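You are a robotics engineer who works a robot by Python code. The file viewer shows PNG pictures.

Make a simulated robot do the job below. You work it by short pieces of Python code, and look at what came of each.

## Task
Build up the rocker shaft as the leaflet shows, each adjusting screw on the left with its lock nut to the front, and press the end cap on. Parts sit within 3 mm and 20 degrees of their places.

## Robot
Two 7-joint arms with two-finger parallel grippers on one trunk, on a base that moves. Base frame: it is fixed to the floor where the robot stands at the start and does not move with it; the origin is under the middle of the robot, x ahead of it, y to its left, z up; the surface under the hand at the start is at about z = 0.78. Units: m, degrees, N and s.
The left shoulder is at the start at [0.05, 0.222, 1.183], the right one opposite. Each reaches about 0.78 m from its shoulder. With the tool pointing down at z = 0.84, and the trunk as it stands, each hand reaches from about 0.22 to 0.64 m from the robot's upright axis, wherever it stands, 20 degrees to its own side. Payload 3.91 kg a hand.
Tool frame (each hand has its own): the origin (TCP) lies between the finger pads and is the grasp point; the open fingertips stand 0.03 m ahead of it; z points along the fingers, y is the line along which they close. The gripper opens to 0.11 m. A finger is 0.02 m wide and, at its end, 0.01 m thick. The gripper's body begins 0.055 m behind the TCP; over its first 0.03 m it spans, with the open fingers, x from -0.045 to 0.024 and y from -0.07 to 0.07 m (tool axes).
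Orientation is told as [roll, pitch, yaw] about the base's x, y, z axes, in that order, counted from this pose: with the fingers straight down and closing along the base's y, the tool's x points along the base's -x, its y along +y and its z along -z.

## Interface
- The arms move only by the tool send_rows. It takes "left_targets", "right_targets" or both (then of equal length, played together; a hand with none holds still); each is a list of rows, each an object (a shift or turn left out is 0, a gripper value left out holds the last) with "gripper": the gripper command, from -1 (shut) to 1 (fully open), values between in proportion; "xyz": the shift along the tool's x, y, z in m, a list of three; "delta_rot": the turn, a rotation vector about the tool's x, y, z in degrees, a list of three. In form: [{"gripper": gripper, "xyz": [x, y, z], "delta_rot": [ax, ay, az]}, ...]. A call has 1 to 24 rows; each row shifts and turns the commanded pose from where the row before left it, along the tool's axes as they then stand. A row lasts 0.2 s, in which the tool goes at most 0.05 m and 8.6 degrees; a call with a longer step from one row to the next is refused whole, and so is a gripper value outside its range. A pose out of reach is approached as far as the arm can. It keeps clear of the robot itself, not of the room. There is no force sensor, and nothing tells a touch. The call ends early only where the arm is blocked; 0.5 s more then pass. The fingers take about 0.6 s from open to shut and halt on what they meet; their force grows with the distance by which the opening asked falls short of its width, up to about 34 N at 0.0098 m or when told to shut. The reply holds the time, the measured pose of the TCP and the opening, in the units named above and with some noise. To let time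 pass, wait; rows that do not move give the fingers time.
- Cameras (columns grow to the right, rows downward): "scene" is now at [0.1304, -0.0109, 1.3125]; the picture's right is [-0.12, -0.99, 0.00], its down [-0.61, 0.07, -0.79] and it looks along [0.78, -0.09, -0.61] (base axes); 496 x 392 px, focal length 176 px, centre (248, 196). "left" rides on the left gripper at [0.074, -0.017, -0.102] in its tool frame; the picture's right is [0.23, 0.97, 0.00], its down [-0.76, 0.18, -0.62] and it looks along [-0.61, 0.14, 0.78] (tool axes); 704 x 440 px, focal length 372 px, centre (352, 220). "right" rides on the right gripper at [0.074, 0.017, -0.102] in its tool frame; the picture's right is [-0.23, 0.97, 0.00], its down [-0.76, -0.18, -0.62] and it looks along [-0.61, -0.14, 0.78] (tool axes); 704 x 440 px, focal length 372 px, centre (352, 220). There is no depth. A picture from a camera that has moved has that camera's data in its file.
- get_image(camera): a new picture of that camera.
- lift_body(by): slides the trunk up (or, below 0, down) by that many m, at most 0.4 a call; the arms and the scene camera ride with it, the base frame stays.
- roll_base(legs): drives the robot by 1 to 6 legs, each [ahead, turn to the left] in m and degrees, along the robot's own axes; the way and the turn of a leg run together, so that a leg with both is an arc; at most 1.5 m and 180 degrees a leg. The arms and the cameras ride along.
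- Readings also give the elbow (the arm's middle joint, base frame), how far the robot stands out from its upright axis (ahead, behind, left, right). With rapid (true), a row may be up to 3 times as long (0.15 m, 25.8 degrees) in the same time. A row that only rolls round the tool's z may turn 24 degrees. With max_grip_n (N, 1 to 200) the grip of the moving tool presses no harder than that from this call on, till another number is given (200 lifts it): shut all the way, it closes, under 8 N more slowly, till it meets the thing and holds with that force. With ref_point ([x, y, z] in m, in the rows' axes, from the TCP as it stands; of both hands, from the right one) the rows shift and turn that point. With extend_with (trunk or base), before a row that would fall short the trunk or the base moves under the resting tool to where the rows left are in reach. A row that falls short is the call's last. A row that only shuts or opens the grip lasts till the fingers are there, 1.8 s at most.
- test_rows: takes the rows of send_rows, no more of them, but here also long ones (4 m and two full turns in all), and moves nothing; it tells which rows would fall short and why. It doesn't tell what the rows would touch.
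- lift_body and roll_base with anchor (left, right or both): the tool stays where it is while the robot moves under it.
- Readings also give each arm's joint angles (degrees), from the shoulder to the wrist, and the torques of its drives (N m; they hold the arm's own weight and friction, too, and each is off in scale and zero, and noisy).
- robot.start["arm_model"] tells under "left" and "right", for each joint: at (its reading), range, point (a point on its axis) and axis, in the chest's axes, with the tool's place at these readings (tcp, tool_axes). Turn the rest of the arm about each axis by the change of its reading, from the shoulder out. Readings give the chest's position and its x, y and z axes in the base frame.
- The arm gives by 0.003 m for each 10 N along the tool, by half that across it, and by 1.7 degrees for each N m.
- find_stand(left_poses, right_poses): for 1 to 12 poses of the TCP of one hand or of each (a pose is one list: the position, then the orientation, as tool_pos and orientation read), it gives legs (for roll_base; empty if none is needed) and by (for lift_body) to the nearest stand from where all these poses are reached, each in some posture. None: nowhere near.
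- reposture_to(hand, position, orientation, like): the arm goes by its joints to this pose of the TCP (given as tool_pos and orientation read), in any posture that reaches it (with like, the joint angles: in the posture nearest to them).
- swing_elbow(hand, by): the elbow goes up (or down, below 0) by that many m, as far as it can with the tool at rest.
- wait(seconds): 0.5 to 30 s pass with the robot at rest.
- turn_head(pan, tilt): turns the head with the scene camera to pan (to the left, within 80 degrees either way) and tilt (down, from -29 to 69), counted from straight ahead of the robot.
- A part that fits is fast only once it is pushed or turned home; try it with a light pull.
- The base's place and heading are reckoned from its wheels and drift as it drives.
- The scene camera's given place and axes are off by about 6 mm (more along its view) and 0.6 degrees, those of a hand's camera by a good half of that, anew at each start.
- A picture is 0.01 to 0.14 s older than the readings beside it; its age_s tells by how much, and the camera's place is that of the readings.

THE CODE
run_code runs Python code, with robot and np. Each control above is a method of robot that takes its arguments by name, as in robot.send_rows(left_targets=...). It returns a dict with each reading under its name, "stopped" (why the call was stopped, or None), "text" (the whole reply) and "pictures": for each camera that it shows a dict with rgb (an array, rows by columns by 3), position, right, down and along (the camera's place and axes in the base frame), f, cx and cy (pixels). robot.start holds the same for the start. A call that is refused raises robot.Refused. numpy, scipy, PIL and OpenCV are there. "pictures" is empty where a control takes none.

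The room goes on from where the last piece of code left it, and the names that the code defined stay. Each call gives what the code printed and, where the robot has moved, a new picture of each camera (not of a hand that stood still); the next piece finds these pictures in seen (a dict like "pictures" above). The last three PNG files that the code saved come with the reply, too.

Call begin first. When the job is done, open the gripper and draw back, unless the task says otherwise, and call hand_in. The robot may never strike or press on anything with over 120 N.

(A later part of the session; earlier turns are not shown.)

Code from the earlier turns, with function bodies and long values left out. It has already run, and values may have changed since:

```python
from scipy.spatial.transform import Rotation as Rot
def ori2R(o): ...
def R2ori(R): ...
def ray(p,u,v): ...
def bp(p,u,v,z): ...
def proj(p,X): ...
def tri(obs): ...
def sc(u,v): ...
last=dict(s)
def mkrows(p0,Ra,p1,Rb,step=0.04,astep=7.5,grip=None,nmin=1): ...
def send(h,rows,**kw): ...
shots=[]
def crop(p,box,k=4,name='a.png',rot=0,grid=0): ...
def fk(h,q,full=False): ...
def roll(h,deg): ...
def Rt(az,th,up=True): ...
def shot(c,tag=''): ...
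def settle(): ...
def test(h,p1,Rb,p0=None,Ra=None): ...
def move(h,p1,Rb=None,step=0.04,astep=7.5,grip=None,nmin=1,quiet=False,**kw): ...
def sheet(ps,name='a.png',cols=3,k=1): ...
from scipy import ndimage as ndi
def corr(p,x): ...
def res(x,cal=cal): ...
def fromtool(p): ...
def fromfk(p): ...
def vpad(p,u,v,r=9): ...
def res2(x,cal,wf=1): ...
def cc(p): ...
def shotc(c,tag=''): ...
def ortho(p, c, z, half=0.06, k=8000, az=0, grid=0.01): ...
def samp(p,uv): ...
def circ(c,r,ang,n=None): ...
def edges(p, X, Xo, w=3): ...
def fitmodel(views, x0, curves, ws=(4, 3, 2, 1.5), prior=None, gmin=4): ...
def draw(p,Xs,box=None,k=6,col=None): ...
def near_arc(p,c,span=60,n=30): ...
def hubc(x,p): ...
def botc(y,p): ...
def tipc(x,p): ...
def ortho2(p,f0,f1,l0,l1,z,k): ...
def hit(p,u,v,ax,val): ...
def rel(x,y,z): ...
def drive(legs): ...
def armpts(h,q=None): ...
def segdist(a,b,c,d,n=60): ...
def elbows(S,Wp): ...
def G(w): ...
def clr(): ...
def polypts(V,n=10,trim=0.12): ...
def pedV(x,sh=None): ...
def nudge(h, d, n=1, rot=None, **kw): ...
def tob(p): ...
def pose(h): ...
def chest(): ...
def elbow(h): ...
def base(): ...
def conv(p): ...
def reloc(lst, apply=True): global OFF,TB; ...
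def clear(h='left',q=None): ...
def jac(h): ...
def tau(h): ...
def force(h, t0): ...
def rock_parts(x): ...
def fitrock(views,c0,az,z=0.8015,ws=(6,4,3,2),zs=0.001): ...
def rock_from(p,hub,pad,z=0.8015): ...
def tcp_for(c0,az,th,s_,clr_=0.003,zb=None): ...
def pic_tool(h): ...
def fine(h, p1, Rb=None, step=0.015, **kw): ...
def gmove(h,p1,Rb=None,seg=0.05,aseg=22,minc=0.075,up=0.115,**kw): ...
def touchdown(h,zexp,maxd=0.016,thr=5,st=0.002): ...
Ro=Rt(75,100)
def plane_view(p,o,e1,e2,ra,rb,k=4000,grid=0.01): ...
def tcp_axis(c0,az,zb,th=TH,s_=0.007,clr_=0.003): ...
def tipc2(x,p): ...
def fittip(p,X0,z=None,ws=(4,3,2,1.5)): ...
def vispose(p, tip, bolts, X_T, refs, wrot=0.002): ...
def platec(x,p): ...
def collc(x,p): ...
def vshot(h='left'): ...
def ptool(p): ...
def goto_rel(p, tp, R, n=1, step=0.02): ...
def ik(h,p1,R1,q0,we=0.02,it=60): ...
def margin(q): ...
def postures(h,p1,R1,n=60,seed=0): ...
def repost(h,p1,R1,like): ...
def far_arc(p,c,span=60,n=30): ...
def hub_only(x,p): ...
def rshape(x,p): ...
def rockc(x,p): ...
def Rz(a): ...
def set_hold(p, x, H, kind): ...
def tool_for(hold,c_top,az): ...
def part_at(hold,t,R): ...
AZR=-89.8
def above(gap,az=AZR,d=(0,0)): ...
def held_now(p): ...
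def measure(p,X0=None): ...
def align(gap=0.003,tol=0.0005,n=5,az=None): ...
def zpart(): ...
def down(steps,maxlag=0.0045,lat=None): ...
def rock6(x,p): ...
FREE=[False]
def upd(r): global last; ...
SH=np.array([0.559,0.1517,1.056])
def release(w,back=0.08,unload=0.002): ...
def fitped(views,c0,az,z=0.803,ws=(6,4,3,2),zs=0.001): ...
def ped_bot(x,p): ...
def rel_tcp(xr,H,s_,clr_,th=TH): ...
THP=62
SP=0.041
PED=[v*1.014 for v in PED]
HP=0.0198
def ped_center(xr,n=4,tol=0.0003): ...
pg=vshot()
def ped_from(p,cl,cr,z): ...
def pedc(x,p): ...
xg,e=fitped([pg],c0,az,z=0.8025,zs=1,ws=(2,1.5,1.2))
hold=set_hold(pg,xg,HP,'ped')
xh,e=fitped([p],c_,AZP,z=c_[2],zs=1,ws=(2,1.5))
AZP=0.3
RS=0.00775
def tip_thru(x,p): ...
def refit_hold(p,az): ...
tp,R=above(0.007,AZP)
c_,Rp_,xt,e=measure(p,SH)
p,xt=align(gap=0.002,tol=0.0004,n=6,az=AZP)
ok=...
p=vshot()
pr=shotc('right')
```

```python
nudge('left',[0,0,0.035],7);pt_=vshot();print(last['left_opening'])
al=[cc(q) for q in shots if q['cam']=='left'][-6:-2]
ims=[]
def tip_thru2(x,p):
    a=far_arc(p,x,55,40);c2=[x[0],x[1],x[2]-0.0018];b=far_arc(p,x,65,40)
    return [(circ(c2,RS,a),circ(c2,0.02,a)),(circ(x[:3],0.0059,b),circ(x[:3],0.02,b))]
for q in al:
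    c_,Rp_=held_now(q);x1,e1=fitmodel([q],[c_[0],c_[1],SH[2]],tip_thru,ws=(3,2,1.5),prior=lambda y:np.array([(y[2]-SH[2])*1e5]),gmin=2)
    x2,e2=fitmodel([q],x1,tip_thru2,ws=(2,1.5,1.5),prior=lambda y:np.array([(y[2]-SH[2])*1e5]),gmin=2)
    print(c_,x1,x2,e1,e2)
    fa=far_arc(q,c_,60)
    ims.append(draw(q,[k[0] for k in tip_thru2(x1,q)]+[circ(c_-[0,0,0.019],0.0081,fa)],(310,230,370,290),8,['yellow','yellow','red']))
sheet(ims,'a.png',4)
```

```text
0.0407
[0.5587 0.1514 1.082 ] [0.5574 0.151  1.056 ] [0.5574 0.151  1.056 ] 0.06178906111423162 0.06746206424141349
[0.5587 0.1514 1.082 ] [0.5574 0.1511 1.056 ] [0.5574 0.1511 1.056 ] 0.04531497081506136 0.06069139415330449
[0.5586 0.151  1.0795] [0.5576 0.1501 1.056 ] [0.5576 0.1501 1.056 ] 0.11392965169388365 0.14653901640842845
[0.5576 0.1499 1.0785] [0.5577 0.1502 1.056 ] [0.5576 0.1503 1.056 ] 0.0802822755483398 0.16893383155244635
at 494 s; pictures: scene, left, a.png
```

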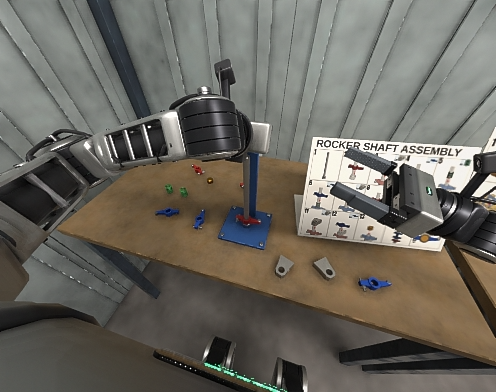

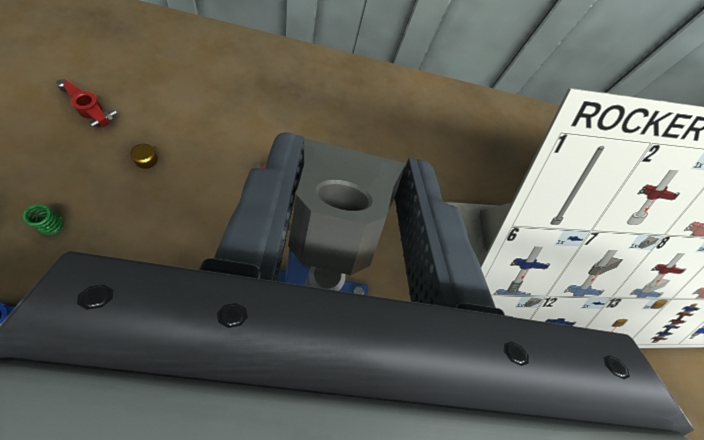

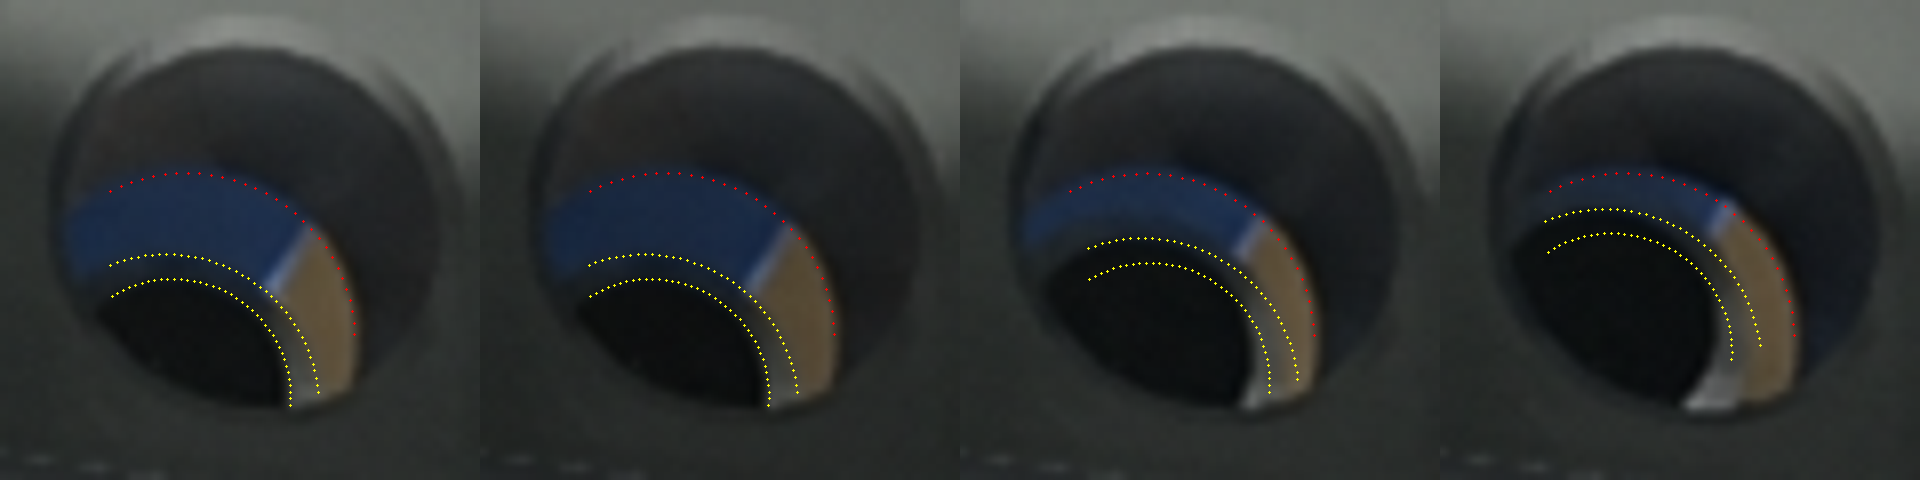

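```python
FREE[0]=True
zg=ptool(pg)[0][2];print(zg)
t_,R=pose('left')
ok=gmove('left',t_+[0,0.10,0.01],R,seg=0.1)
ok=ok and gmove('left',[0.56,0.40,1.02],Rt(-10,THP),seg=0.08)
ok=ok and gmove('left',[0.55,0.56,0.90],Rt(-10,THP),seg=0.08)
ok=ok and gmove('left',[0.545,0.58,zg+0.012],Rt(-10,THP),seg=0.04)
p=vshot();FREE[0]=False
if ok: print(touchdown('left',zg,maxd=0.014,thr=4))
p2=vshot()
sheet([crop(q,(270,120,430,300),4,None) for q in(p,p2)],'a.png',2)
```

```text
0.8068515926346908
left at [0.5689 0.2509 1.105 ] err mm [-0.6 -1.1  0.4] deg [0. 0. 0.] open 0.0407 q [69.5, 59.3, -57.4, 137.8, 34.5, -86.5, -112.1]
   min clearance (0.204, 'fore', 'shaft') elbow [0.3111 0.5085 1.1066]
left at [0.5604 0.3995 1.0217] err mm [ 0.4 -0.5  1.7] deg [-0.23  0.34 -0.29] open 0.0407 q [50.0, 96.9, -62.0, 126.7, 40.7, -24.5, -127.0]
   min clearance (0.247, 'fore', 'shaft') elbow [0.1417 0.5532 1.1718]
left at [0.5502 0.5586 0.9017] err mm [ 0.2 -1.4  1.7] deg [0.19 0.27 0.31] open 0.0407 q [55.1, 93.9, -89.4, 92.3, 26.4, 12.4, -122.1]
   min clearance (0.371, 'fore', 'shaft') elbow [0.1485 0.5561 1.1528]
left at [0.5439 0.5795 0.8207] err mm [-1.1 -0.5  1.8] deg [0.1  0.29 0.13] open 0.0407 q [49.4, 83.8, -96.8, 77.3, 49.6, 24.6, -144.7]
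   min clearance (0.426, 'upper', 'shaft') elbow [0.1856 0.5517 1.1193]
  z 0.8145 lag -1.4 [-0.2 -0.6 -0.4]
  z 0.8129 lag -0.9 [ 1.   0.  -1.1]
  z 0.8107 lag -1.2 [-0.2 -0.5 -0.1]
  z 0.8075 lag -2.3 [ 2.3  0.6 -2.7]
  z 0.8067 lag -1.2 [ 3.9  0.9 -0.6]
  z 0.8064 lag 0.5 [ 1.6 -1.6  4.7]
  z 0.8072 lag 3.3 [-1.4 -2.2  8.5]
True
at 509 s; pictures: scene, left, a.png
```

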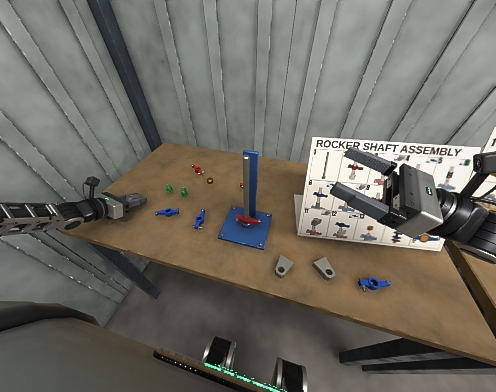

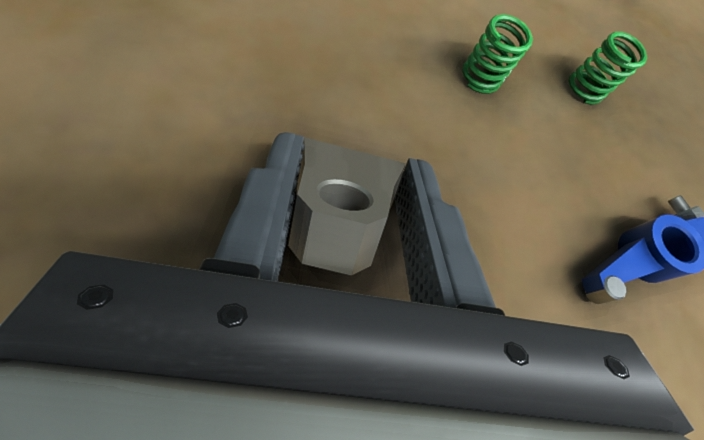

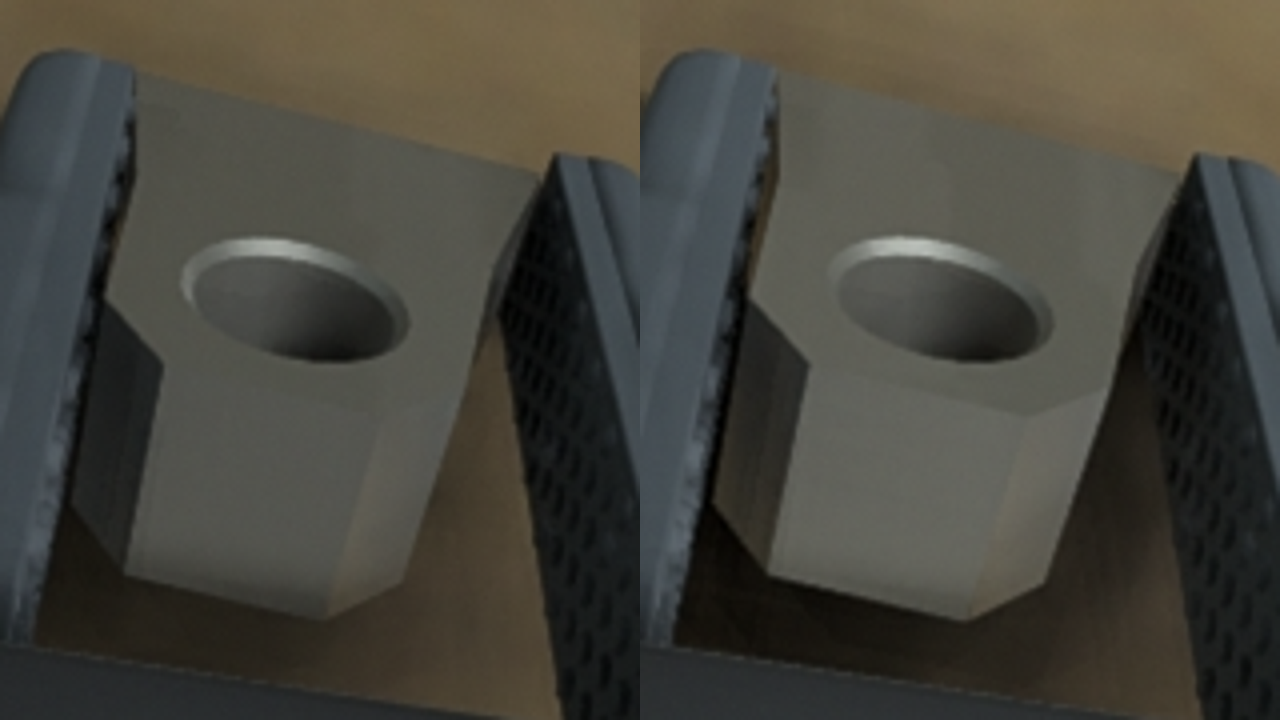

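```python
nudge('left',[0,0,0.002])
send('left',[{'gripper':G(0.046)}],max_grip_n=5);settle()
send('left',[{'gripper':G(0.052)}]);p=vshot()
def inside(p,uv,cen,r,m=1.2):
    # is the pixel inside the picture of the level circle (cen,r), with a margin of m px
    d=p['along']+np.outer((uv[:,0]-p['cx'])/p['f'],p['right'])+np.outer((uv[:,1]-p['cy'])/p['f'],p['down'])
    s_=(cen[2]-p['position'][2])/d[:,2];X=p['position']+d*s_[:,None]
    return np.linalg.norm(X[:,:2]-cen[:2],axis=1)<r-m*s_/p['f']
def tip_search(p,c_,H,rb=0.0081,rad=0.0035,z=None):
    z=SH[2] if z is None else z
    I=ndi.gaussian_filter(np.sqrt(p['rgb'].astype(np.float32)),(0.5,0.5,0));q={'rgb':I};AA=np.linspace(0,2*np.pi,90,endpoint=False)
    def score(x):
        tot=0;cnt=0
        for r,dz,w in((0.0059,0,1.0),(RS,0.0018,1.0)):
            c0=np.array([x[0],x[1],z-dz]);u0=proj(p,circ(c0,r,AA));ui=proj(p,circ(c0,r-0.00035,AA));uo=proj(p,circ(c0,r+0.00035,AA))
            m=inside(p,u0,c_-[0,0,0.0008],rb)&inside(p,u0,c_-[0,0,H-0.0008],rb)
            if m.sum()==0: continue
            g=np.linalg.norm(samp(q,ui[m][None])[0]-samp(q,uo[m][None])[0],axis=1);tot+=w*np.sqrt(g).sum();cnt+=m.sum()
        return tot/(cnt+8)
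    best=None
    for st,rr in((0.00025,rad),(0.00005,0.0003)):
        x0=c_[:2] if best is None else best[1];g=np.arange(-rr,rr+1e-9,st)
        best=max(((score(x0+[a,b]),x0+[a,b]) for a in g for b in g),key=lambda t:t[0])
    return np.array([*best[1],z]),best[0]
ims=[]
for q in al:
    c_,Rp_=held_now(q);x1,e1=tip_search(q,c_,HP);print(c_,x1,e1)
    ims.append(draw(q,[k[0] for k in tip_thru2(x1,q)],(310,230,370,290),8))
sheet(ims,'a.png',4)
```

```text
[0.5587 0.1514 1.082 ] [0.5574 0.151  1.056 ] 1.3620311350062273
[0.5587 0.1514 1.082 ] [0.5574 0.1511 1.056 ] 1.3257361149442368
[0.5586 0.151  1.0795] [0.5588 0.1511 1.056 ] 1.4317089173851945
[0.5576 0.1499 1.0785] [0.5588 0.1512 1.056 ] 1.524420726148388
at 513 s; pictures: scene, left, a.png
```

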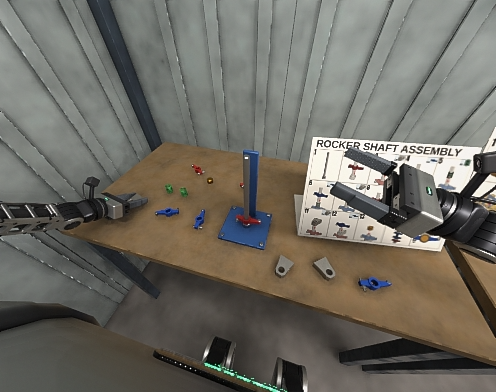

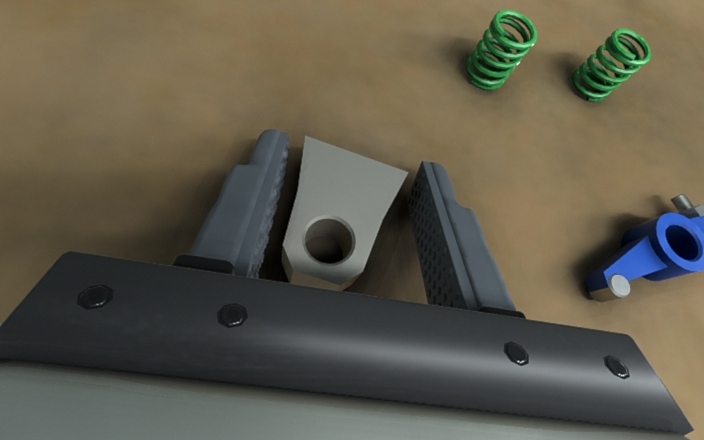

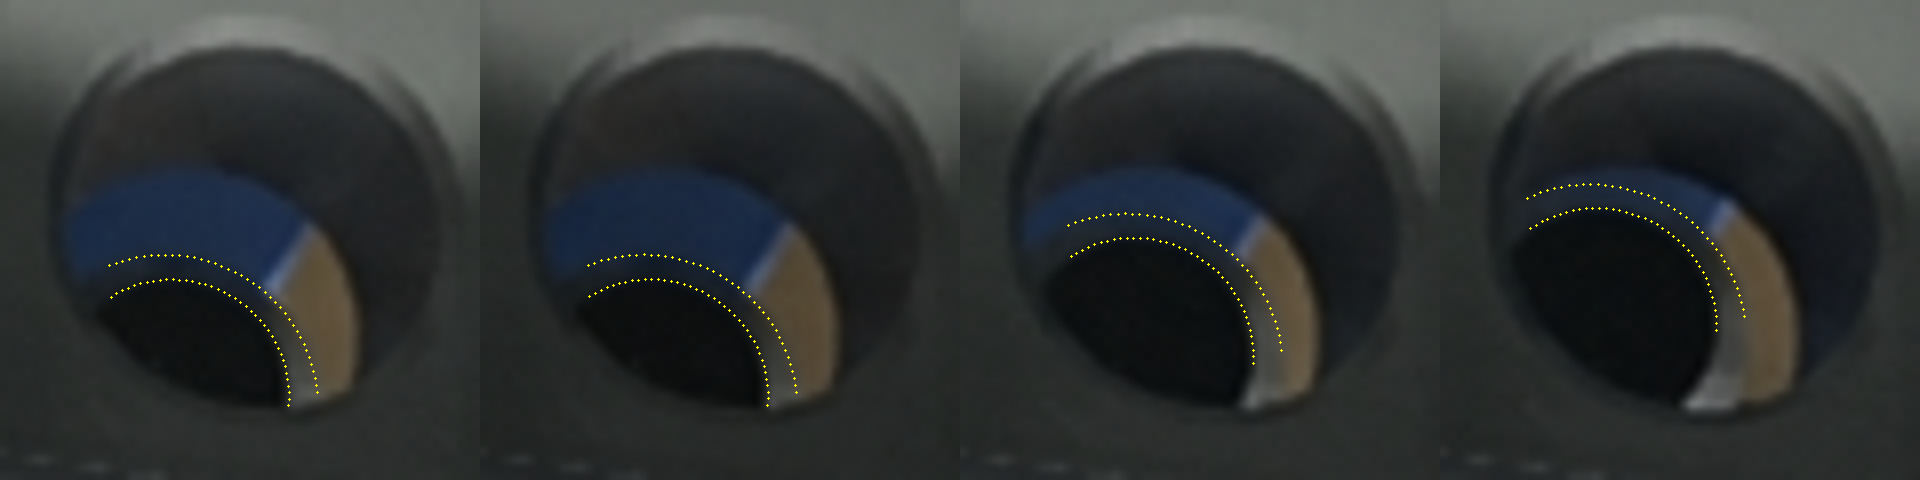

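```python
send('left',[{'gripper':G(0.060)}],max_grip_n=18)
c0,az,w=ped_from(p,(305,136),(408,172),0.8025);xr,e=fitped([p],c0,az,z=0.8025,zs=1,ws=(2,1.5,1.2));print(xr,e,w)
def ped_search(p,x,rad=0.003):
    # coarse search round x (shift only), then a tight edge fit
    I=ndi.gaussian_filter(np.sqrt(p['rgb'].astype(np.float32)),(0.6,0.6,0));q={'rgb':I}
    cv_=pedc(x,p);X=np.vstack([k[0] for k in cv_]);N=np.vstack([k[1]-k[0] for k in cv_]);N/=np.linalg.norm(N,axis=1)[:,None]
    na=near_arc(p,x,100,40);c0=np.array(x[:3]);X2=circ(c0,0.0090,na);N2=(X2-c0)/0.009
    X=np.vstack([X,X2]);N=np.vstack([N,N2])
    def sc(d):
        a=samp(q,proj(p,X+d-0.0003*N)[None])[0];b=samp(q,proj(p,X+d+0.0003*N)[None])[0];return np.sqrt(np.linalg.norm(a-b,axis=1)).mean()
    g=np.arange(-rad,rad+1e-9,0.00025);s_,d=max(((sc(np.array([a,b,0])),np.array([a,b,0])) for a in g for b in g),key=lambda t:t[0])
    return fitped([p],c0+d,x[3]*1000,z=x[2],zs=1,ws=(1.5,1.2,1.2))
def ped_center(xr,n=5,tol=0.0003):
    for i in range(n):
        p=vshot();xr,e=ped_search(p,xr);tp,Rg=rel_tcp(xr,HP,SP,0.002,THP);t,R=ptool(p)
        d=Rz(-xr[3]*1000)@((t+0.025*R[:,2])-(tp+0.025*Rg[:,2]));rv=np.degrees(Rot.from_matrix(R@Rg.T).as_rotvec());print('off',np.round(d*1000,2),'rot',np.round(rv,2),'e %.2f'%e,'z %.4f'%xr[2])
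        if (abs(d[1])<tol and abs(d[0])<0.0008 and abs(d[2])<0.001 and np.abs(rv).max()<0.5) or i==n-1: break
        if np.abs(rv).max()<0.4: nudge('left',(tp+0.025*Rg[:,2])-(t+0.025*R[:,2]))
        else: goto_rel(p,tp,Rg,2)
    return p,xr
tp,Rg=rel_tcp(xr,HP,SP,0.002,THP);print(test('left',tp,Rg))
nudge('left',[0,0,0.002]);p=vshot();goto_rel(p,tp+[0,0,0.002],Rg,3)
p,xr=ped_center(xr)
draw(p,[k[0] for k in pedc(xr,p)],(270,120,430,300),5).save('a.png')
```

```text
[ 0.5336  0.5879  0.8018 -0.0198] 0.05666310840205165 0.04145176856533076
every row is in reach
off [-0.8  -0.32  2.45] rot [ 0.05  0.04 -0.14] e 0.06 z 0.8004
off [-0.01  0.34  0.45] rot [ 0.14  0.01 -0.13] e 0.05 z 0.8003
off [-0.85 -0.36 -0.55] rot [ 0.25  0.09 -0.13] e 0.05 z 0.8021
off [0.68 0.9  0.46] rot [ 0.23  0.07 -0.12] e 0.05 z 0.8009
off [-0.02 -0.92  0.22] rot [ 0.15  0.04 -0.12] e 0.05 z 0.8017
at 520 s; pictures: scene, left, a.png
```

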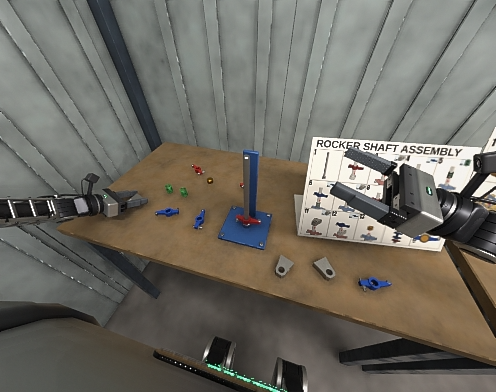

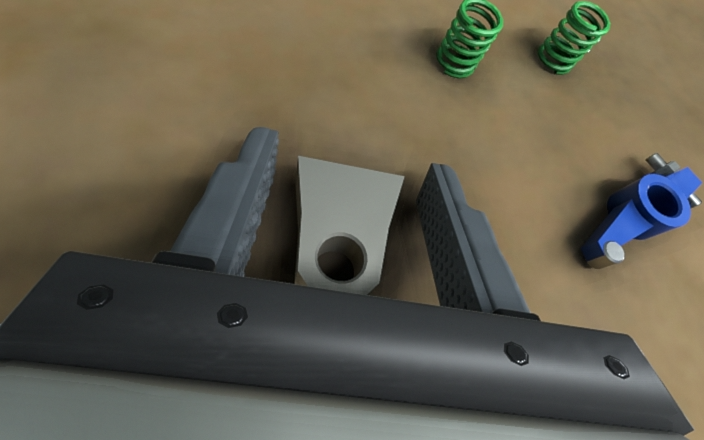

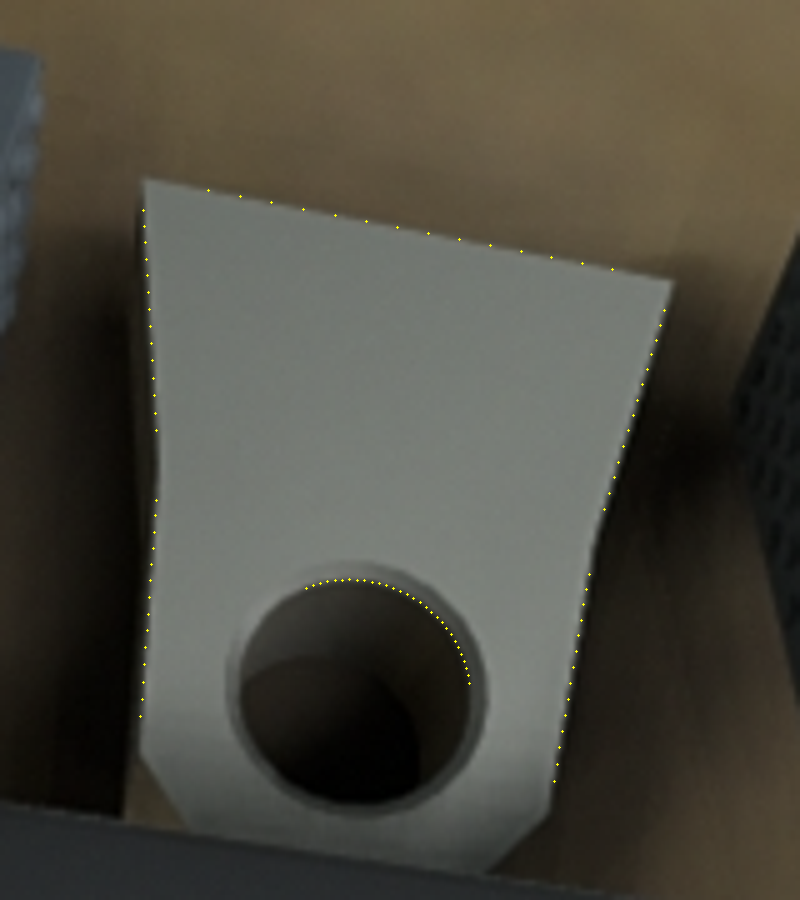

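```python
def ped_center(xr,n=6,tol=0.0003,gain=0.55):
    for i in range(n):
        p=vshot();xr,e=ped_search(p,xr);tp,Rg=rel_tcp(xr,HP,SP,0.002,THP);t,R=ptool(p)
        d=Rz(-xr[3]*1000)@((t+0.025*R[:,2])-(tp+0.025*Rg[:,2]));rv=np.degrees(Rot.from_matrix(R@Rg.T).as_rotvec());print('off',np.round(d*1000,2),'rot',np.round(rv,2),'e %.2f'%e,'z %.4f'%xr[2])
        if (abs(d[1])<tol and abs(d[0])<0.0008 and abs(d[2])<0.001 and np.abs(rv).max()<0.5) or i==n-1: break
        dd=(tp+0.025*Rg[:,2])-(t+0.025*R[:,2])
        if np.abs(rv).max()<0.4: nudge('left',dd*(gain if np.linalg.norm(dd)<0.0015 else 0.85))
        else: goto_rel(p,tp,Rg,2)
    return p,xr
def ped_grip(xr):
    global hold,pg,xg
    FREE[0]=False
    send('left',[{'gripper':G(0.0445)}],max_grip_n=10)
    send('left',[{'gripper':-1}],max_grip_n=10);send('left',[{'gripper':-1}]*2,max_grip_n=28);pg=vshot();print('open',last['left_opening'])
    xg,e=ped_search(pg,xr,0.002);hold=set_hold(pg,xg,HP,'ped')
    print('e %.2f'%e,'yaw in hand',np.degrees(np.arcsin(hold['R'][1,0])),'foot centre in tool',(hold['t']+hold['R'][:,0]*PED[0])*1000)
p,xr=ped_center(xr);ped_grip(xr)
nudge('left',[0,0,0.02],4);ph=vshot();print(refit_hold(ph,xg[3]*1000));FREE[0]=True
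draw(ph,[k[0] for k in pedc([*held_now(ph)[0],xg[3]],ph)],(270,120,430,300),5).save('a.png')
```

```text
off [-0.01 -0.85  0.25] rot [ 0.15  0.03 -0.11] e 0.05 z 0.8017
off [ 0.83 -0.27  0.3 ] rot [ 0.17  0.18 -0.17] e 0.05 z 0.8012
off [ 0.8  -0.3   0.28] rot [ 0.17  0.18 -0.15] e 0.06 z 0.8012
open 0.041
e 0.08 yaw in hand -0.030117353299662697 foot centre in tool [ 5.2295 -0.1834 21.8873]
(array([ 0.0386, -0.0411, -0.0076]), np.float64(-0.011218646193480453), 0.07093171148969307)
at 527 s; pictures: scene, left, a.png
```

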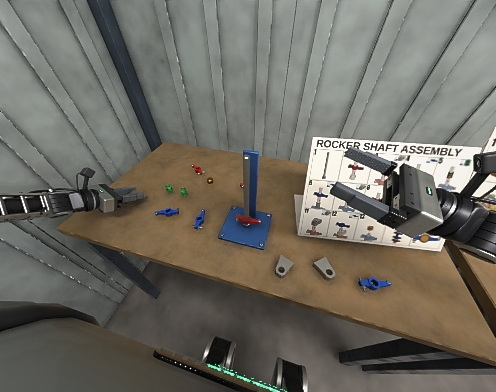

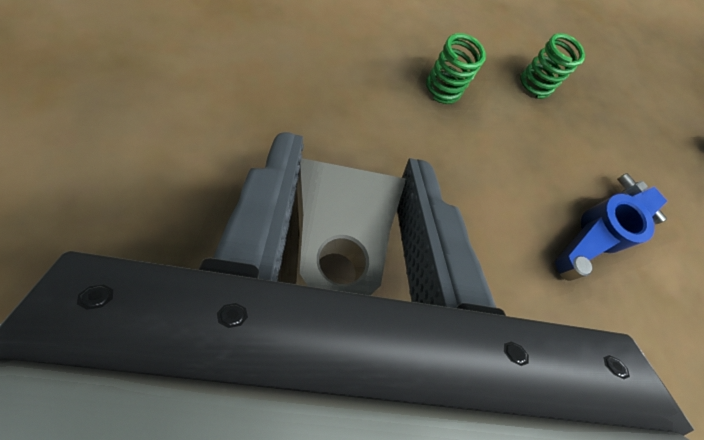

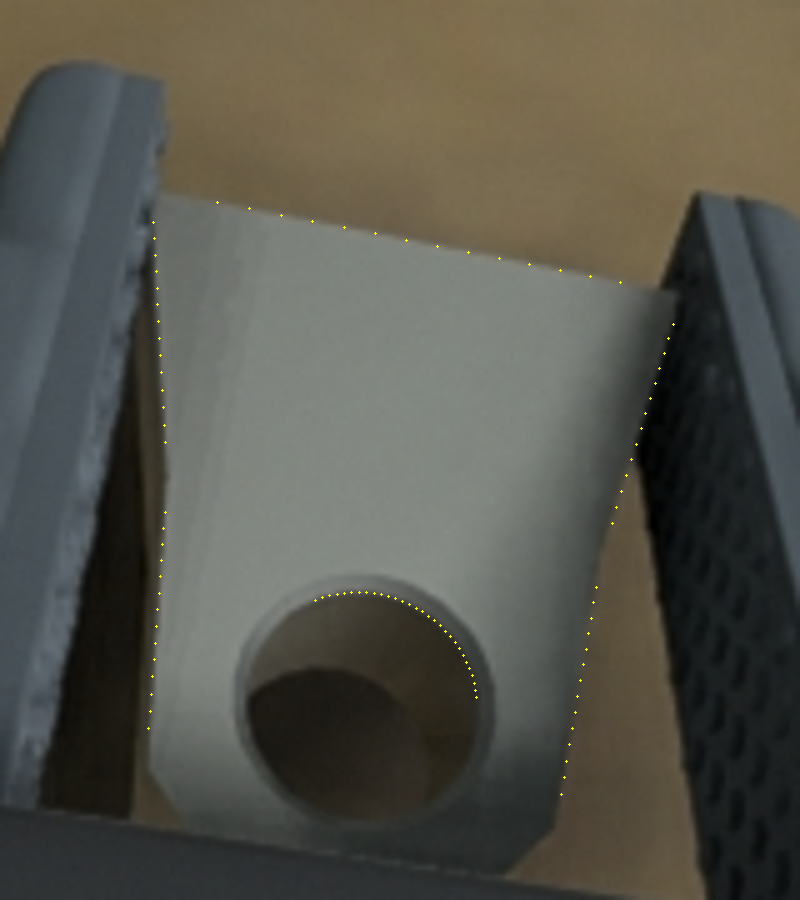

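```python
def align(gap=0.002,tol=0.0003,n=7,az=None,rb=0.0081):
    az=AZR if az is None else az
    for i in range(n):
        p=vshot();c_,Rp_=held_now(p);xt,e=tip_search(p,c_,hold['H'],rb,0.0035 if i==0 else 0.0025);d=xt-c_;d[2]+=hold['H']+gap
        rv=np.degrees(Rot.from_matrix(Rz(az)@Rp_.T).as_rotvec())
        print('align d mm',np.round(d*1000,2),'rot',np.round(rv,2),'score %.2f'%e,'tip',xt)
        if (np.linalg.norm(d[:2])<tol and abs(d[2])<0.0015 and np.abs(rv).max()<0.45) or i==n-1: return p,xt,d
        if np.abs(rv).max()<0.35: rv*=0
        t,R=ptool(p);R2=Rot.from_rotvec(np.radians(rv)).as_matrix()@R;g=0.8
        goto_rel(p,c_+d*[g,g,0.7 if abs(d[2])>0.001 else 0]-R2@hold['t'],R2)
def show_align(p,xt,name='a.png'):
    c_,_=held_now(p);u,v=proj(p,c_).astype(int);pr=shotc('right');w,z=proj(pr,SH).astype(int)
    sheet([draw(p,[k[0] for k in tip_thru2(xt,p)],(u-40,v-40,u+40,v+40),8),crop(pr,(w-40,z-50,w+66,z+56),6,None)],name,2)
ok=gmove('left',[0.55,0.56,0.92],Rt(-12,THP),seg=0.1)
ok=ok and gmove('left',[0.56,0.40,1.02],Rt(-10,THP),seg=0.08)
tp,R=above(0.03,AZP)
ok=ok and gmove('left',tp+[0,0.10,0],R,seg=0.08)
ok=ok and gmove('left',tp,R,seg=0.05)
print(test('left',*above(0.828-SH[2],AZP)))
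p=vshot();goto_rel(p,*above(0.006,AZP),2);FREE[0]=False
p,xt,d=align(az=AZP);print(refit_hold(p,AZP));show_align(p,xt)
```

```text
left at [0.5469 0.5599 0.9195] err mm [-3.1 -0.1 -0.5] deg [0.02 0.1  0.24] open 0.041 q [58.3, 96.1, -90.1, 93.3, 12.5, 14.4, -108.9]
   min clearance (0.426, 'upper', 'shaft') elbow [0.1399 0.5554 1.1589]
left at [0.5587 0.3998 1.0222] err mm [-1.3 -0.2  2.2] deg [-0.34 -0.04  0.02] open 0.041 q [7.0, 106.4, -26.7, 127.1, 15.5, -18.6, -93.9]
   min clearance (0.325, 'fore', 'shaft') elbow [0.1589 0.5455 1.232 ]
left at [0.5739 0.2517 1.1113] err mm [-0.3  0.1 -0.2] deg [-0.01  0.08 -0.35] open 0.041 q [-28.2, 133.6, 32.3, 136.3, 41.1, -53.3, -74.1]
   min clearance (0.231, 'fore', 'shaft') elbow [0.2671 0.4677 1.3293]
left at [0.5756 0.1494 1.1119] err mm [ 1.4 -2.2  0.4] deg [ 0.09  0.18 -0.28] open 0.041 q [-48.8, 147.2, 58.9, 131.1, 47.3, -72.1, -70.7]
   min clearance (0.206, 'fore', 'shaft') elbow [0.3555 0.4087 1.315 ]
left hand would fall short: row 1, 2, 3 (row 1: joint 1, 2 at its end (1 is at the shoulder); short by 0.005 m and 0.0 degrees; another posture of the arm reaches the last pose; with extend_with the robot looks for a place from which the rows are in reach)
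align d mm [-0.5  -0.25 -4.31] rot [-0.1   0.31 -0.28] score 1.37 tip [0.5598 0.1521 1.056 ]
align d mm [-0.7  -0.25 -1.56] rot [-0.09  0.24 -0.27] score 1.40 tip [0.5587 0.1511 1.056 ]
align d mm [-0.7  -0.25 -0.58] rot [-0.17  0.29 -0.2 ] score 1.43 tip [0.558  0.1517 1.056 ]
align d mm [ 0.25 -0.05 -0.78] rot [-0.02  0.25 -0.29] score 1.44 tip [0.5587 0.1513 1.056 ]
(array([ 0.0747, -0.0157, -0.0648]), np.float64(-0.07506594894158403), 0.1210426497496341)
at 540 s; pictures: scene, left, a.png
```

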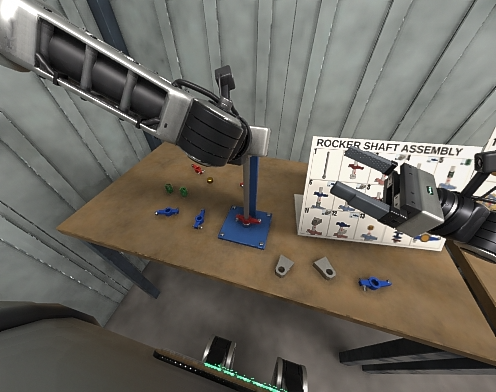

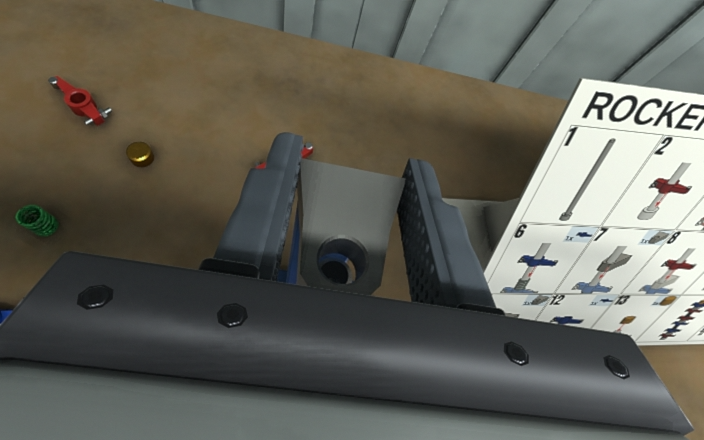

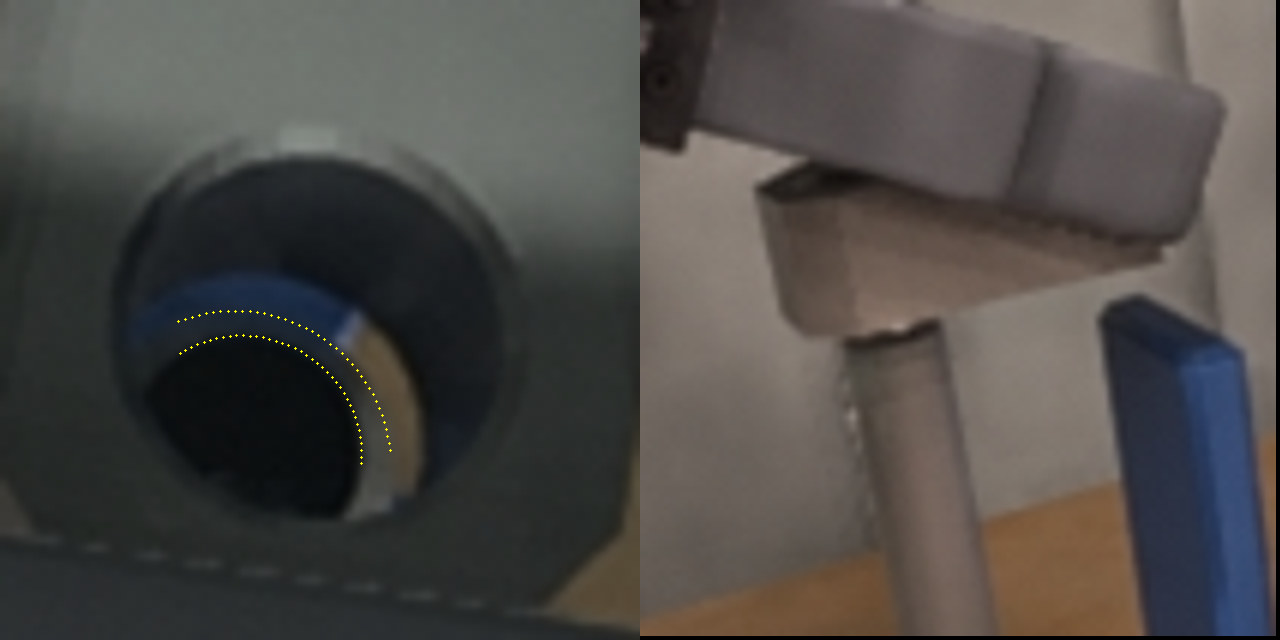

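```python
def good_branch(th):
    q=last['left_joint angles']
    if q[1]<80 and q[0]>10: return True
    ok=gmove('left',[0.53,0.38,max(1.04,pose('left')[0][2]-0.05)] if pose('left')[0][2]>1.0 else [0.53,0.38,0.95],Rt(-45,th),seg=0.1)
    ok=ok and gmove('left',[0.51,0.39,0.92],Rt(-50,th),seg=0.1)
    upd(robot.swing_elbow(hand='left',by=-0.07));print(elbow('left'),last['left_joint angles'])
    ok=ok and gmove('left',[0.59,0.33,0.93],Rt(-55,th),seg=0.06)
    q=last['left_joint angles'];return ok and q[1]<80 and q[0]>10
FREE[0]=True
tp,R=above(0.03,AZP);nudge('left',[0,0,0.028],4);gmove('left',tp+[0,0.11,0],R,seg=0.06)
ok=good_branch(THP);print(ok)
ok=ok and gmove('left',[0.58,0.30,1.06],Rt(-25,THP),seg=0.06)
ok=ok and gmove('left',tp+[0,0.10,0],R,seg=0.06)
ok=ok and gmove('left',tp,R,seg=0.05)
t=test('left',*above(0.828-SH[2],AZP));print(t)
if ok and 'every' in t:
    p=vshot();goto_rel(p,*above(0.006,AZP),2);FREE[0]=False
    p,xt,d=align(az=AZP);print(refit_hold(p,AZP));show_align(p,xt)
```

```text
left at [0.5747 0.2604 1.1117] err mm [ 0.5 -1.2  0.2] deg [0.23 0.08 0.19] open 0.041 q [-44.9, 120.4, 51.5, 136.2, 41.6, -63.3, -88.9]
   min clearance (0.217, 'fore', 'shaft') elbow [0.2749 0.506  1.2581]
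left at [0.5294 0.3815 1.0602] err mm [-0.6  1.5 -1.5] deg [-0.11 -0.17 -0.37] open 0.041 q [-0.1, 122.6, -26.6, 114.0, 25.2, 32.8, -111.2]
   min clearance (0.277, 'fore', 'shaft') elbow [0.1708 0.5151 1.3082]
left at [0.5105 0.3897 0.919 ] err mm [ 0.5 -0.3 -1. ] deg [ 0.37  0.18 -0.28] open 0.041 q [-20.8, 101.7, -18.1, 105.0, 12.0, 32.5, -121.8]
   min clearance (0.387, 'fore', 'shaft') elbow [0.1867 0.5506 1.1988]
[0.1535 0.5522 1.1467] [75.3, 92.9, -103.9, 105.0, -17.4, 33.2, -98.1]
left at [0.5888 0.3318 0.9314] err mm [-1.2  1.8  1.4] deg [ 0.11 -0.15 -0.01] open 0.041 q [77.7, 76.3, -100.8, 96.6, -23.6, 31.4, -87.4]
   min clearance (0.316, 'fore', 'plateL') elbow [0.2355 0.5409 1.1316]
True
left at [0.5784 0.3011 1.061 ] err mm [-1.6  1.1  1. ] deg [0.13 0.16 0.03] open 0.041 q [107.7, 83.7, -109.4, 127.8, -121.3, 30.6, 36.5]
   min clearance (0.272, 'fore', 'shaft') elbow [0.2005 0.5503 1.1635]
left at [0.5754 0.2524 1.1118] err mm [1.2 0.8 0.3] deg [-0.06 -0.12  0.06] open 0.041 q [111.5, 62.7, -101.1, 135.8, -138.4, 72.8, 82.0]
   min clearance (0.229, 'fore', 'shaft') elbow [0.2936 0.5162 1.2047]
left at [0.5748 0.1502 1.1131] err mm [ 0.6 -1.4  1.6] deg [-0.01 -0.02 -0.05] open 0.041 q [109.1, 39.5, -98.2, 131.2, -138.3, 86.0, 95.1]
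   min clearance (0.207, 'fore', 'shaft') elbow [0.3834 0.4348 1.2275]
left hand would fall short: row 3 (row 3: joint 3, 5 at its end (1 is at the shoulder); short by 0.043 m and 0.0 degrees; another posture of the arm reaches the last pose; with extend_with the robot looks for a place from which the rows are in reach)
at 561 s; pictures: scene, left
```

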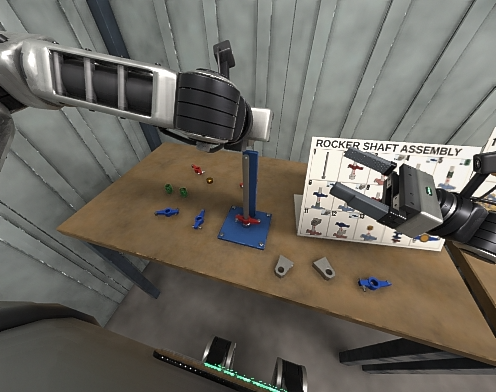

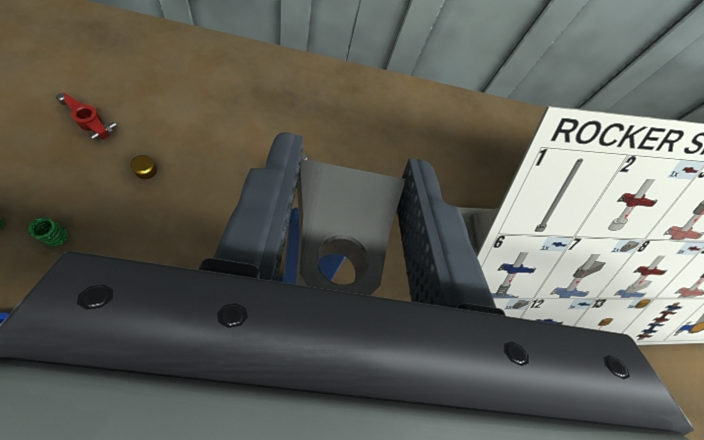

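```python
upd(robot.swing_elbow(hand='left',by=-0.13));print(elbow('left'),last['left_joint angles'])
t=test('left',*above(0.822-SH[2],AZP));print(t)
for z in(1.0,0.92,0.828):
    tp_,R_=above(z-SH[2],AZP)
    print(z,[(round(m[0]),m[1],m[2]) for m in postures('left',tp_,R_,30) if m[1][0]>0 and m[1][1]<85][:4])
```

```text
[0.3994 0.4231 1.1043] [78.5, 35.9, -65.7, 131.0, -149.4, 101.5, 74.0]
left hand would fall short: row 3 (row 3: joint 3, 5 at its end (1 is at the shoulder); short by 0.045 m and 1.0 degrees; another posture of the arm reaches the last pose; with extend_with the robot looks for a place from which the rows are in reach)
1.0 [(12, array([  68.,   39.,  -75.,  132.,   15.,  -95., -101.]), array([0.38, 0.43, 1.06])), (12, array([  40.,   26.,  -47.,  132.,    1.,  -99., -128.]), array([0.34, 0.38, 0.95])), (12, array([  32.,   16.,  -38.,  132.,   -6.,  -98., -141.]), array([0.32, 0.33, 0.91])), (12, array([  41.,   26.,  -47.,  132.,    1.,  -99., -128.]), array([0.34, 0.38, 0.95]))]
0.92 [(17, array([  22.,   23.,  -44.,  127.,  -12.,  -84., -132.]), array([0.27, 0.36, 0.89])), (17, array([  13.,   12.,  -33.,  127.,  -17.,  -80., -147.]), array([0.23, 0.31, 0.86])), (17, array([ 65.,  40., -89., 127.,   4., -87., -91.]), array([0.37, 0.44, 1.05])), (12, array([   6.,    0.,  -25.,  127.,  -21.,  -75., -160.]), array([0.21, 0.25, 0.85]))]
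0.828 [(27, array([   6.,   17.,  -38.,  117.,  -24.,  -64., -134.]), array([0.2 , 0.34, 0.86])), (27, array([  62.,   37., -103.,  117.,   -8.,  -80.,  -79.]), array([0.37, 0.42, 1.03])), (27, array([  21.,   30.,  -56.,  117.,  -20.,  -71., -115.]), array([0.26, 0.39, 0.9 ])), (27, array([   4.,   14.,  -34.,  117.,  -24.,  -62., -138.]), array([0.19, 0.32, 0.86]))]
at 562 s; pictures: scene
```

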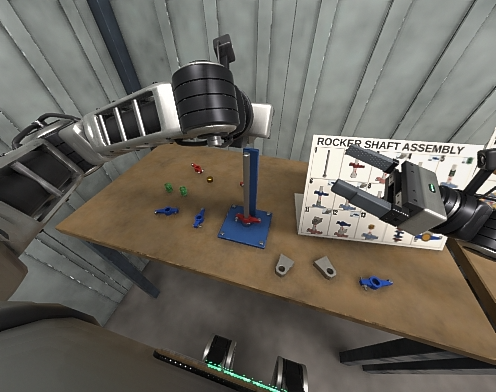

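```python
tp,R=above(0.03,AZP)
gmove('left',tp+[0,0.11,0],R,seg=0.06)
PW=np.array([0.60,0.36,1.06]);RW=Rt(-25,THP)
gmove('left',PW,RW,seg=0.06)
q=np.array(last['left_joint angles']);lk=q.copy();lk[4]+=180;lk[5]*=-1;lk[6]-=180;print(lk)
try: repost('left',PW,RW,lk)
except robot.Refused as e: print(e)
p=vshot();print(refit_hold(p,-25),last['left_opening'])
```

```text
left at [0.5754 0.2607 1.112 ] err mm [ 1.2 -0.9  0.5] deg [-0.01  0.08  0.35] open 0.041 q [77.1, 62.6, -62.5, 135.9, -140.4, 82.3, 67.9]
   min clearance (0.214, 'fore', 'shaft') elbow [0.3021 0.5156 1.1244]
left at [0.5986 0.3604 1.06  ] err mm [-1.4  0.4  0. ] deg [-0.25 -0.21  0.38] open 0.041 q [65.9, 87.0, -65.1, 117.7, -98.9, 29.4, 9.5]
   min clearance (0.263, 'fore', 'shaft') elbow [0.1819 0.5563 1.1377]
[  65.9   87.   -65.1  117.7   81.1  -29.4 -170.5]
it found no way there; nothing moved
(array([ 0.1488,  0.0009, -0.6701]), np.float64(-0.1035946421530447), 0.10555703010168105) 0.041
at 566 s; pictures: scene, left
```

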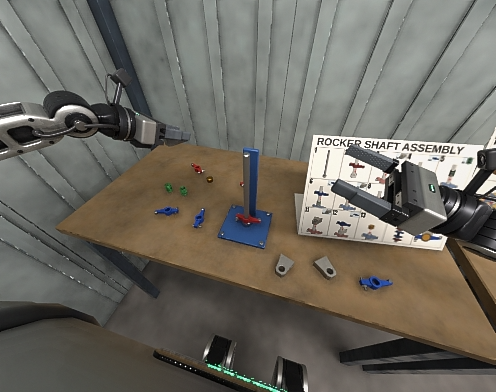

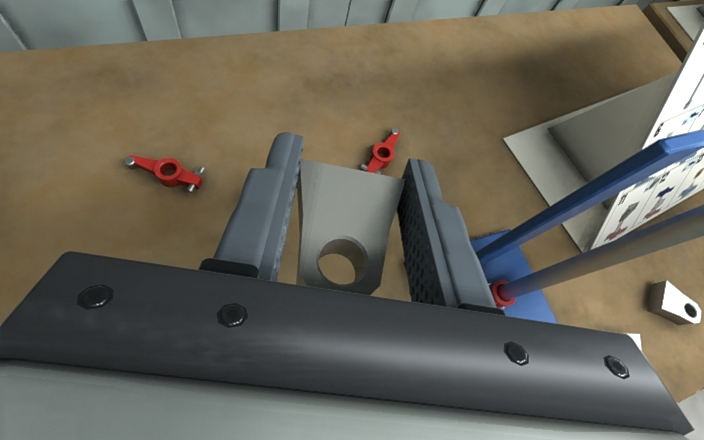

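```python
def jrows(h,qs,dq=5):
    rows=[];q0=np.array(last[h+'_joint angles'],float);p0,Ra=fk(h,q0);pts=[]
    for q1 in qs:
        q1=np.array(q1,float);n=max(1,int(np.ceil(np.abs(q1-q0).max()/dq)))
        for i in range(1,n+1):
            p1,Rb=fk(h,q0+(q1-q0)*i/n);rows+=mkrows(p0,Ra,p1,Rb,0.035,7);p0,Ra=p1,Rb;c_,C=chest();pts.append(c_+C@p1)
        q0=q1
    return rows,np.array(pts)
q=np.array(last['left_joint angles'])
qa=q.copy();qa[5]=18
qb=qa.copy();qb[4]=25;qb[6]=q[6]-(25-q[4])
qc=qb.copy();qc[5]=-30
rows,pts=jrows('left',[qa,qb,qc],6);print(len(rows),pts.min(0),pts.max(0),pts[-1])
r=send('left',rows);print(last['left_joint angles'],pose('left')[0],elbow('left'),last['left_opening'])
```

```text
31 [0.5728 0.2903 1.0768] [0.6303 0.4235 1.178 ] [0.6303 0.4235 1.1111]
[67.8, 86.7, -67.4, 117.5, 24.5, -29.5, -114.3] [0.6312 0.4218 1.1132] [0.1876 0.5528 1.1458] 0.041
at 574 s; pictures: scene, left
```

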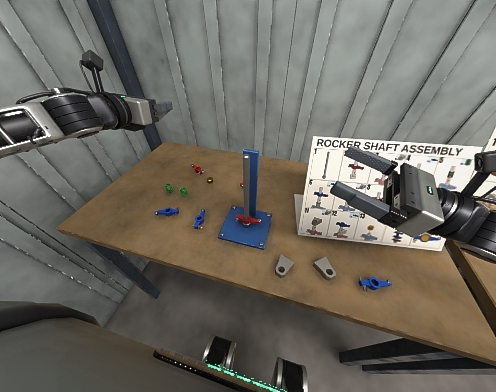

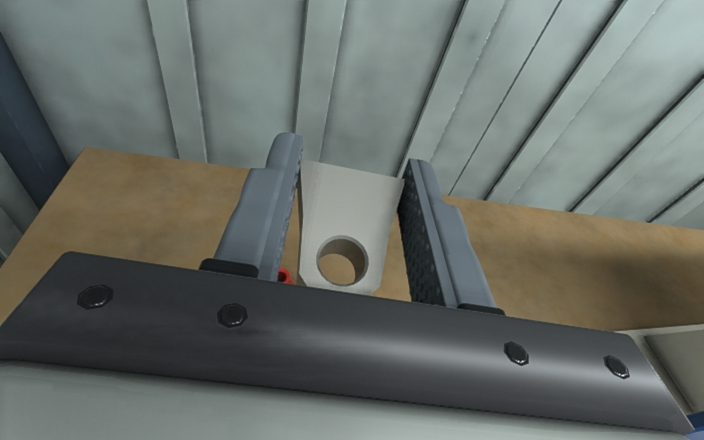

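```python
QFRONT=[71.6,58.3,-56.9,136.6,36.5,-86.8,-113.2]
rows,pts=jrows('left',[QFRONT],6);print(len(rows),pts.min(0),pts.max(0))
r=send('left',rows);print(last['left_joint angles'],pose('left')[0],elbow('left'))
tp,R=above(0.03,AZP)
ok=gmove('left',tp,R,seg=0.05)
t=test('left',*above(0.822-SH[2],AZP));print(t)
if ok and 'every' in t:
    p=vshot();print(refit_hold(p,AZP));goto_rel(p,*above(0.006,AZP),2);FREE[0]=False
    p,xt,d=align(az=AZP);print(refit_hold(p,AZP));show_align(p,xt)
```

```text
10 [0.5727 0.2501 1.1127] [0.6344 0.4035 1.1152]
[78.4, 60.6, -64.5, 136.4, 37.9, -83.6, -110.0] [0.5742 0.25   1.115 ] [0.3093 0.5091 1.1294]
left at [0.574  0.1517 1.1112] err mm [-0.3  0.1 -0.3] deg [-0.01  0.08  0.25] open 0.041 q [83.9, 37.7, -71.4, 131.3, 33.2, -99.3, -101.4]
   min clearance (0.204, 'fore', 'shaft') elbow [0.3997 0.4293 1.1301]
every row is in reach
(array([ 0.2506,  0.0283, -1.0278]), np.float64(-0.15914435996155352), 0.05853007509136521)
align d mm [-0.6  -0.15 -6.95] rot [ 0.04 -0.11 -0.06] score 1.37 tip [0.5591 0.1517 1.056 ]
align d mm [ 0.6  -0.9  -2.25] rot [ 0.12 -0.15 -0.18] score 1.43 tip [0.5589 0.1519 1.056 ]
align d mm [ 0.55 -0.9   0.15] rot [ 0.1  -0.16 -0.17] score 1.45 tip [0.5581 0.151  1.056 ]
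align d mm [0.1  0.05 0.52] rot [ 0.06 -0.08 -0.11] score 1.44 tip [0.559  0.1508 1.056 ]
(array([ 0.1563,  0.0218, -0.8872]), np.float64(-0.12240602390696209), 0.08296165834551712)
at 583 s; pictures: scene, left, a.png
```

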